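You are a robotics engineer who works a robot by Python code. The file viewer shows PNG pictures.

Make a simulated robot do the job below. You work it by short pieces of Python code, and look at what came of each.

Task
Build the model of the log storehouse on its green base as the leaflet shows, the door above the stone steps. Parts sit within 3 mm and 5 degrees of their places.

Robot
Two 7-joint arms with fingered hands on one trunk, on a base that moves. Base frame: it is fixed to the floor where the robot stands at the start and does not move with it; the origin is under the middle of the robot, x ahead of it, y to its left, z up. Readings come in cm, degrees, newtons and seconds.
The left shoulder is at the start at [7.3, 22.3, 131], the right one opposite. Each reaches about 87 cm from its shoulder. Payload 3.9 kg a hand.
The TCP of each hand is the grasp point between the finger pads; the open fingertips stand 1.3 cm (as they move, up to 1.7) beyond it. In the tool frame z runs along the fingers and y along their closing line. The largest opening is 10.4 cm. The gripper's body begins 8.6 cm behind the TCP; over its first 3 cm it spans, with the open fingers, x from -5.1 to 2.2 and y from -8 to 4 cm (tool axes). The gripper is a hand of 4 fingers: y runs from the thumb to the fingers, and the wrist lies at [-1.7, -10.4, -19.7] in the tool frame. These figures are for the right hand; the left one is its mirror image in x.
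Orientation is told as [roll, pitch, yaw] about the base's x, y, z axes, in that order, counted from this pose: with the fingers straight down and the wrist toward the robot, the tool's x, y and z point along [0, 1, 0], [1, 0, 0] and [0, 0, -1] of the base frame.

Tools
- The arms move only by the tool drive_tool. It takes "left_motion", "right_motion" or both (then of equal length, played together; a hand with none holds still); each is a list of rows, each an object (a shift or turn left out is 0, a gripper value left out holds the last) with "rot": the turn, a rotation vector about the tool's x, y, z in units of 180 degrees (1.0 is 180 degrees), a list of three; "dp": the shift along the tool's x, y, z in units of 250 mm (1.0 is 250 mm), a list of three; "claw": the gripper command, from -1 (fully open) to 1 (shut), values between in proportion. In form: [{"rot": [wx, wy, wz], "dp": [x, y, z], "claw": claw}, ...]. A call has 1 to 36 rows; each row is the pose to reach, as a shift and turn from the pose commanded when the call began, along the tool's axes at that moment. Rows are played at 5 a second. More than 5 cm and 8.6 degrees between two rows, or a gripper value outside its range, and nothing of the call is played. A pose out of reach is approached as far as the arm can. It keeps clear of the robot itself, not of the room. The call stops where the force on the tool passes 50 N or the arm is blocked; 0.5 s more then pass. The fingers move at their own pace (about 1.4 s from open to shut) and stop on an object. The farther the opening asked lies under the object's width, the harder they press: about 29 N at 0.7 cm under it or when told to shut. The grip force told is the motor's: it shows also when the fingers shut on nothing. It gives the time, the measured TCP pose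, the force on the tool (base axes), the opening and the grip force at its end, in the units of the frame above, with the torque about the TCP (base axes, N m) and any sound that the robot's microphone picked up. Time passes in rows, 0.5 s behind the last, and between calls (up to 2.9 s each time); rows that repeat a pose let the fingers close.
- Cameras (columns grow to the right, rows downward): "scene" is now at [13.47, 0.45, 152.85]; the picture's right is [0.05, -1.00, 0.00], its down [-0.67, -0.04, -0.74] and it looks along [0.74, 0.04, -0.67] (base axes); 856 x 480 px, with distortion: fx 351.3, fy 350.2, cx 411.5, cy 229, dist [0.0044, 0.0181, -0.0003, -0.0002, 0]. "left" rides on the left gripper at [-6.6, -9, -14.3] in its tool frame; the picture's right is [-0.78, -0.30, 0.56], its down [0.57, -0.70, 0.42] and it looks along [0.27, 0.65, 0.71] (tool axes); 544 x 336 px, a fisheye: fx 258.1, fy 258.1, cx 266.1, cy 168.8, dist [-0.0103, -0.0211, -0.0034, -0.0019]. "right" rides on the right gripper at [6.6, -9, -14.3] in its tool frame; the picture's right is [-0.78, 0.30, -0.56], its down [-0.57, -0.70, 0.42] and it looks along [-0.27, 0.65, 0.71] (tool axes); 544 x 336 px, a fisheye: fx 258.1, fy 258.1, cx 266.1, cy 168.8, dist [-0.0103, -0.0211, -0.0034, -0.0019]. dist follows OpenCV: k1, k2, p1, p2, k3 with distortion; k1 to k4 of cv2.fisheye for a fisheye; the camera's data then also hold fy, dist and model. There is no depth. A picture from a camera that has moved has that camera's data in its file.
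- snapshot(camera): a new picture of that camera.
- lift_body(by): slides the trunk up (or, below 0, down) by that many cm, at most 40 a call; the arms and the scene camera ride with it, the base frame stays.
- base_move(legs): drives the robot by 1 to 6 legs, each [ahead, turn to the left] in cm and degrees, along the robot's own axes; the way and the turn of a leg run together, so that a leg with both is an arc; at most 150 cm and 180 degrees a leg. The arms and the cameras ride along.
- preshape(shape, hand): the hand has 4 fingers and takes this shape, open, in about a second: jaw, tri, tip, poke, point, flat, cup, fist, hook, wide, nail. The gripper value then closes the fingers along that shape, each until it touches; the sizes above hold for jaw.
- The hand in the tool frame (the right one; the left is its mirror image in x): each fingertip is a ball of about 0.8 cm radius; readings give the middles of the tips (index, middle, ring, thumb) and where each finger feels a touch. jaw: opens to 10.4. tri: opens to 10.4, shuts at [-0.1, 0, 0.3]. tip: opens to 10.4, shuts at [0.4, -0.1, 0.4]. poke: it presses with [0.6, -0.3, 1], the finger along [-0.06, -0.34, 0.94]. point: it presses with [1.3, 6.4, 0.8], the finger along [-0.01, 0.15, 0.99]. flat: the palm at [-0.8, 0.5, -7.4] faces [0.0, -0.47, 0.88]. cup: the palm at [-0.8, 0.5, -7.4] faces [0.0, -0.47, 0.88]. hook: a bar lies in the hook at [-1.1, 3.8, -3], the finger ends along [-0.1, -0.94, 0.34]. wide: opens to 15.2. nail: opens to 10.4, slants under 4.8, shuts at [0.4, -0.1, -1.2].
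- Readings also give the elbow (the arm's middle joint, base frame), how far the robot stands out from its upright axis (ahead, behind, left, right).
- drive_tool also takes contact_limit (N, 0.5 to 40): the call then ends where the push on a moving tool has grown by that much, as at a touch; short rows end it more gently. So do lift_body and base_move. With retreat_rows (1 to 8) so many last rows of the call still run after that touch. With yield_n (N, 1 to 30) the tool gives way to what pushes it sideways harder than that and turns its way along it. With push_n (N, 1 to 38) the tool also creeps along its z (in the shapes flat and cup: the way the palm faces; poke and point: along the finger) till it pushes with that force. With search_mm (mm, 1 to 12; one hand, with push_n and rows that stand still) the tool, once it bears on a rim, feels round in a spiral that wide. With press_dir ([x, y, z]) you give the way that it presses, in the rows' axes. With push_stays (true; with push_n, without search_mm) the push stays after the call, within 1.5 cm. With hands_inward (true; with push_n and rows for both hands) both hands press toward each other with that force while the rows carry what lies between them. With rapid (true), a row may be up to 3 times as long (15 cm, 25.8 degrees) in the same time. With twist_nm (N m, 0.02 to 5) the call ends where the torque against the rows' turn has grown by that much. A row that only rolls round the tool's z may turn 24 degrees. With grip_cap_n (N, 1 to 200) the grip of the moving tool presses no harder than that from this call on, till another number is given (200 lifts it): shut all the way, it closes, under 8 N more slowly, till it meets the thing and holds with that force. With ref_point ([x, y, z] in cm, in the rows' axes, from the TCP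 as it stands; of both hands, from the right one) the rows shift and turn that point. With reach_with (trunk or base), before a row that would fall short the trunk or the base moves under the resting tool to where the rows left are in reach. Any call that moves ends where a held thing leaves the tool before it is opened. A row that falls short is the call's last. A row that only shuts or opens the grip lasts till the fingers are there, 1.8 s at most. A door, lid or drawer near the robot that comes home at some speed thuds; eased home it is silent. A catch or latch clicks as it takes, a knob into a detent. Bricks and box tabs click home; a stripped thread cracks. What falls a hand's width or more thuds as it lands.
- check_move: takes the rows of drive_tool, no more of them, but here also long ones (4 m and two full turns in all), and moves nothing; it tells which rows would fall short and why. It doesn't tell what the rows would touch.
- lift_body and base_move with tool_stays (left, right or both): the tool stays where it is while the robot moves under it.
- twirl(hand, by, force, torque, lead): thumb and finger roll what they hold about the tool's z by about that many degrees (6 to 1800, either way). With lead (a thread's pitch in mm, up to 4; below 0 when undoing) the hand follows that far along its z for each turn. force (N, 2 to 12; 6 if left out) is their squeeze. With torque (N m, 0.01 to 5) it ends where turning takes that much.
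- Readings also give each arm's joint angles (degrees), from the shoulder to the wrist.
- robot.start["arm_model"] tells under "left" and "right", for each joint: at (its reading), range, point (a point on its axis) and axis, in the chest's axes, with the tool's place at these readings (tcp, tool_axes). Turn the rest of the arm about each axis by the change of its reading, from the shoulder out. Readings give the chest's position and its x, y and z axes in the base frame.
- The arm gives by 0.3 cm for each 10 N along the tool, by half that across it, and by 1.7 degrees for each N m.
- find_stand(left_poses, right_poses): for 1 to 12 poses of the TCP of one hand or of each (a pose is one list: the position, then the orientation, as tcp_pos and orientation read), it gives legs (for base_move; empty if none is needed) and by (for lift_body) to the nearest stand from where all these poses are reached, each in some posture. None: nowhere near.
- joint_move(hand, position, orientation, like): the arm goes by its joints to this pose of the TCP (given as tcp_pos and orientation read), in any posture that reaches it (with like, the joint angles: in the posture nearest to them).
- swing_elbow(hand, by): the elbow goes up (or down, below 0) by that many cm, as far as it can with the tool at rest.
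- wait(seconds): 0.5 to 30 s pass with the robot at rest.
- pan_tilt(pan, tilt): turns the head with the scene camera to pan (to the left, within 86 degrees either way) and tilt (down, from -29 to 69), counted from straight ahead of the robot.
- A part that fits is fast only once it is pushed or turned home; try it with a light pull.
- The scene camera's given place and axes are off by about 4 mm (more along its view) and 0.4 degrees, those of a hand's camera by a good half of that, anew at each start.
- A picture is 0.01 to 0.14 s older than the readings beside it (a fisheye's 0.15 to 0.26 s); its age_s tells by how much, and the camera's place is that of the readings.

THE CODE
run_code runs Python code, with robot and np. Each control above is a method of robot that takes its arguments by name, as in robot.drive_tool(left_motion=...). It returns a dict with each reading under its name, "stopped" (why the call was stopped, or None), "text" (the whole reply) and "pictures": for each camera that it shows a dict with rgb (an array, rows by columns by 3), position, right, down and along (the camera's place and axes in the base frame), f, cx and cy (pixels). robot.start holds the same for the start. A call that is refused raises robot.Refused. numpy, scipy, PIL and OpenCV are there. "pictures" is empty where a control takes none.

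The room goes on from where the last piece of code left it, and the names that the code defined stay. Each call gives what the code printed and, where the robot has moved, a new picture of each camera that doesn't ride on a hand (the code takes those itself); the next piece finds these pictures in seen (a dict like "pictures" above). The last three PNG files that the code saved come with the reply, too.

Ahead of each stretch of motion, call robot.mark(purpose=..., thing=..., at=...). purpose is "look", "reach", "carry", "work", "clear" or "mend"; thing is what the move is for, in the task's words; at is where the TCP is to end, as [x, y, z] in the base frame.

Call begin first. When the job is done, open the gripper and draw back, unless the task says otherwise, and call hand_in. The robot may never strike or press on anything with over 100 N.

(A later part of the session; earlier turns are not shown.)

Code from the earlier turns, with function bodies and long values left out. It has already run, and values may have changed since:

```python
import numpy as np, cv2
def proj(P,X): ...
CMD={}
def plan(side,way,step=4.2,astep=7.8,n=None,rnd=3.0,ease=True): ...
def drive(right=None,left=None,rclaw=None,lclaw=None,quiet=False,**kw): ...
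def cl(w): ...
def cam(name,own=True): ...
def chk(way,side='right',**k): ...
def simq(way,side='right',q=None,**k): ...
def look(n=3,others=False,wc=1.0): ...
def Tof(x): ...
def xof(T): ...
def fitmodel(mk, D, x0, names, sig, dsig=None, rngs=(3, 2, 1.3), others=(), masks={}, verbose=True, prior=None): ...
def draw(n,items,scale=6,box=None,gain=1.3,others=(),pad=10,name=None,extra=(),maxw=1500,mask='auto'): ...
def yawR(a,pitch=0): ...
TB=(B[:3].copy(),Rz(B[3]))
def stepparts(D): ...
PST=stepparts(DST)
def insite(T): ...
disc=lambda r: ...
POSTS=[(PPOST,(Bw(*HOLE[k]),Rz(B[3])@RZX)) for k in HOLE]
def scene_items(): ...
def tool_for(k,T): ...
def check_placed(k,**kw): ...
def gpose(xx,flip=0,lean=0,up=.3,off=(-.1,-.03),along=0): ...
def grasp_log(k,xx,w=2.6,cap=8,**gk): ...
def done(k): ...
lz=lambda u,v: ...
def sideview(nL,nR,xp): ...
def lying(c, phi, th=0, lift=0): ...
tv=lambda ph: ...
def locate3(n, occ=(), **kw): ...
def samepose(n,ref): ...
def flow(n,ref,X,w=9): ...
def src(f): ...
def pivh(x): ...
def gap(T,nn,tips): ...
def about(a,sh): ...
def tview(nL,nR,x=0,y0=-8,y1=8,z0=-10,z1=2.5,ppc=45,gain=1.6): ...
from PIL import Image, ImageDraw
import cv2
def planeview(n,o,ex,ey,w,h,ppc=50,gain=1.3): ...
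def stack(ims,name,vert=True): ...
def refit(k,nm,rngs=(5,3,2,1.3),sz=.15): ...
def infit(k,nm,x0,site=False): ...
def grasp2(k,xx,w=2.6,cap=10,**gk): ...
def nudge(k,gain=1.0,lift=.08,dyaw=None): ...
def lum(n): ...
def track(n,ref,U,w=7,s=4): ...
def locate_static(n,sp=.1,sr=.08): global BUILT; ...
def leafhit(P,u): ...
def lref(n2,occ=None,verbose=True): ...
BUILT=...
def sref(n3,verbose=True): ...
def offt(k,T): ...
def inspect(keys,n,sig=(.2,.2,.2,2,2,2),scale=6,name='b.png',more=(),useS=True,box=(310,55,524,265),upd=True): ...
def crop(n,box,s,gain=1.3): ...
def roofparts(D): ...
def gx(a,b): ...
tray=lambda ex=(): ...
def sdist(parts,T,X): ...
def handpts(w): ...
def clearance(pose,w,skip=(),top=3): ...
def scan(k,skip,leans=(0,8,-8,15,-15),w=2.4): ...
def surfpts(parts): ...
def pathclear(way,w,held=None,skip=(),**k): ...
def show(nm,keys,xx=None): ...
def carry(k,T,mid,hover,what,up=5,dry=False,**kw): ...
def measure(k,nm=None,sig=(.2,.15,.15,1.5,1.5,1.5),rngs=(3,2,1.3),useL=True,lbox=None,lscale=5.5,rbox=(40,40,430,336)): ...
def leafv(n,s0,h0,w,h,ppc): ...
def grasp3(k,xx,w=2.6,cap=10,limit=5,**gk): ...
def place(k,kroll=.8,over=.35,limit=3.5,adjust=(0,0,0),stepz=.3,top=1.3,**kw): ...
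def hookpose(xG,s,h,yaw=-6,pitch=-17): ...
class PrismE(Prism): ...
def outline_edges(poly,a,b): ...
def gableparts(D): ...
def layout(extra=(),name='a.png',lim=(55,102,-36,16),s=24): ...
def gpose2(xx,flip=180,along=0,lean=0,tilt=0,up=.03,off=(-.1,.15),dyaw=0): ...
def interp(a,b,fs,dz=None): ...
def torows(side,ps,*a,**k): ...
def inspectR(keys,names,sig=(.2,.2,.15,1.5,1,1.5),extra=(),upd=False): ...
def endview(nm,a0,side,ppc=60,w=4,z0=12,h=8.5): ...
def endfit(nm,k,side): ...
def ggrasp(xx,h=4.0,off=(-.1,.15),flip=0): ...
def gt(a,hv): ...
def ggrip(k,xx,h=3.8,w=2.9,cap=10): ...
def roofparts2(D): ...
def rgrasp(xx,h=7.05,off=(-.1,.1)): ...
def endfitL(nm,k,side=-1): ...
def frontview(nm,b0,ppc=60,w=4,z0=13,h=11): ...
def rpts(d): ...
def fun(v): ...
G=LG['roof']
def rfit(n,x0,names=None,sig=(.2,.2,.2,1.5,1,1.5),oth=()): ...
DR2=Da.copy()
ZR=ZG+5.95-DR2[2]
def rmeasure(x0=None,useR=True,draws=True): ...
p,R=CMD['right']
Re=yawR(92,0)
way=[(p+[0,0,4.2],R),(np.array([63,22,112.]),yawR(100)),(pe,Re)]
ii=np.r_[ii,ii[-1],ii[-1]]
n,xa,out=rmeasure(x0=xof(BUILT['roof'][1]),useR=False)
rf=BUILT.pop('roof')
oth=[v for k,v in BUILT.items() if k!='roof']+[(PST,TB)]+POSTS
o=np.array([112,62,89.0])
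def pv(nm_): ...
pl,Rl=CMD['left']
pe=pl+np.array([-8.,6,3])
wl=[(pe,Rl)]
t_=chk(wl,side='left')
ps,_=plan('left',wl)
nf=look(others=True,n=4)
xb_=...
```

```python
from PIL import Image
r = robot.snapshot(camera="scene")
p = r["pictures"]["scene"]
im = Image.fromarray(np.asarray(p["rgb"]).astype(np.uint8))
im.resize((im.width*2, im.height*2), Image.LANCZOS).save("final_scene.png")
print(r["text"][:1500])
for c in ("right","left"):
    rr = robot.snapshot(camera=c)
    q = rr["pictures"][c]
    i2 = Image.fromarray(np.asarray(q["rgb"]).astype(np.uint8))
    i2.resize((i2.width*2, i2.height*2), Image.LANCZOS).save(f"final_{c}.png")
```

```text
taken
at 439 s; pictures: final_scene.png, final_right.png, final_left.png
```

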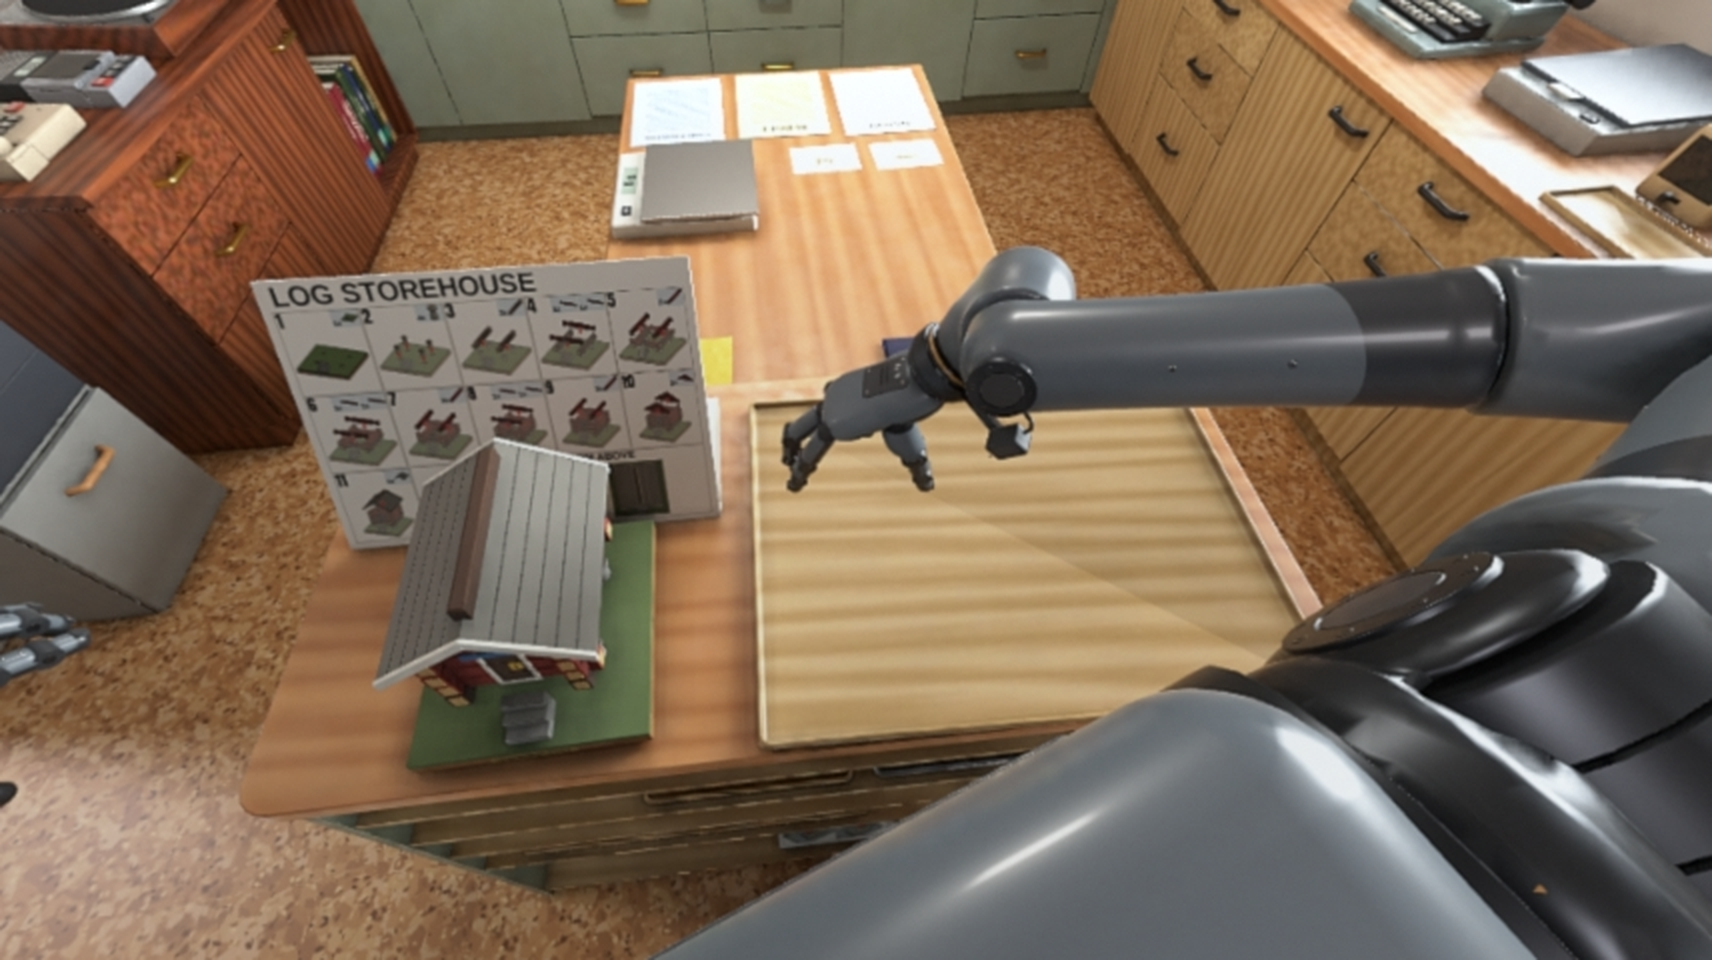

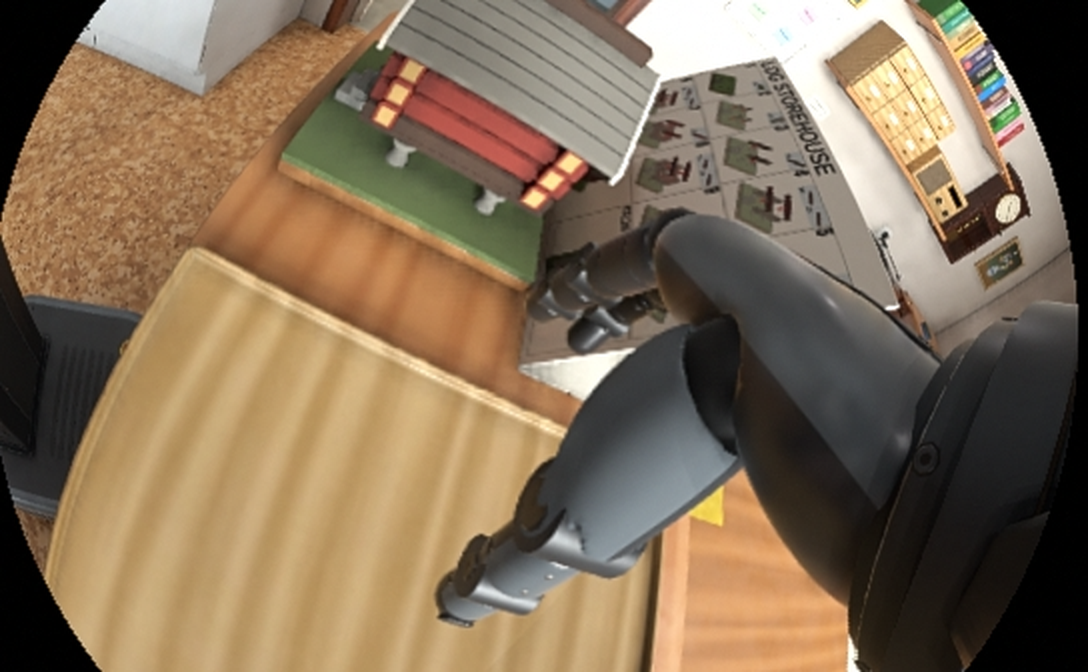

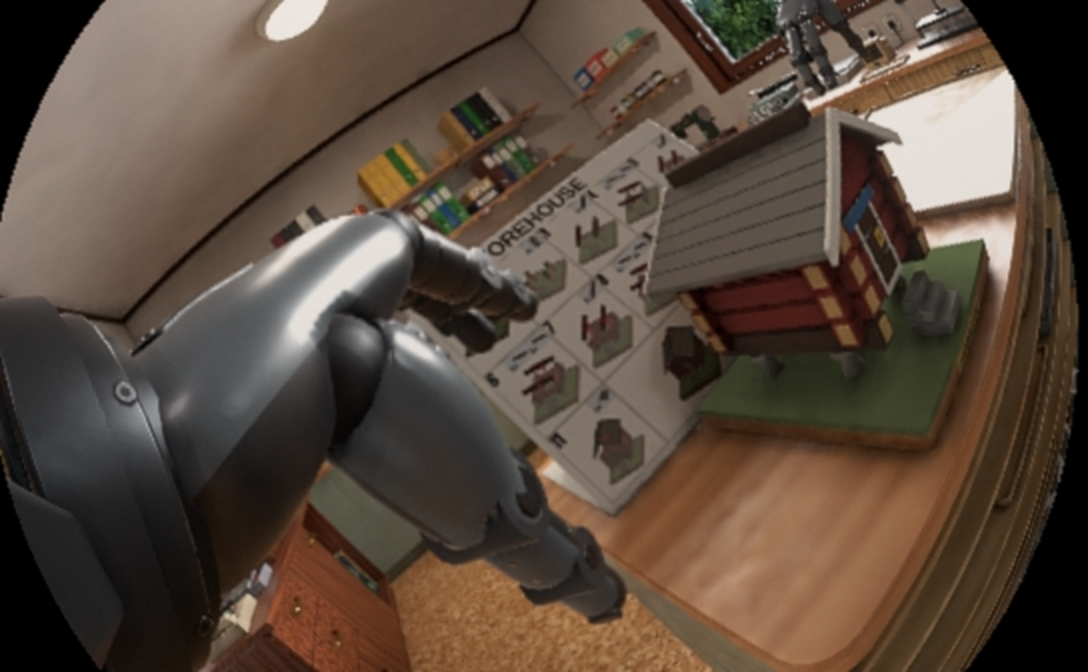

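Request:
hand_in()

```text
Handed in.
```

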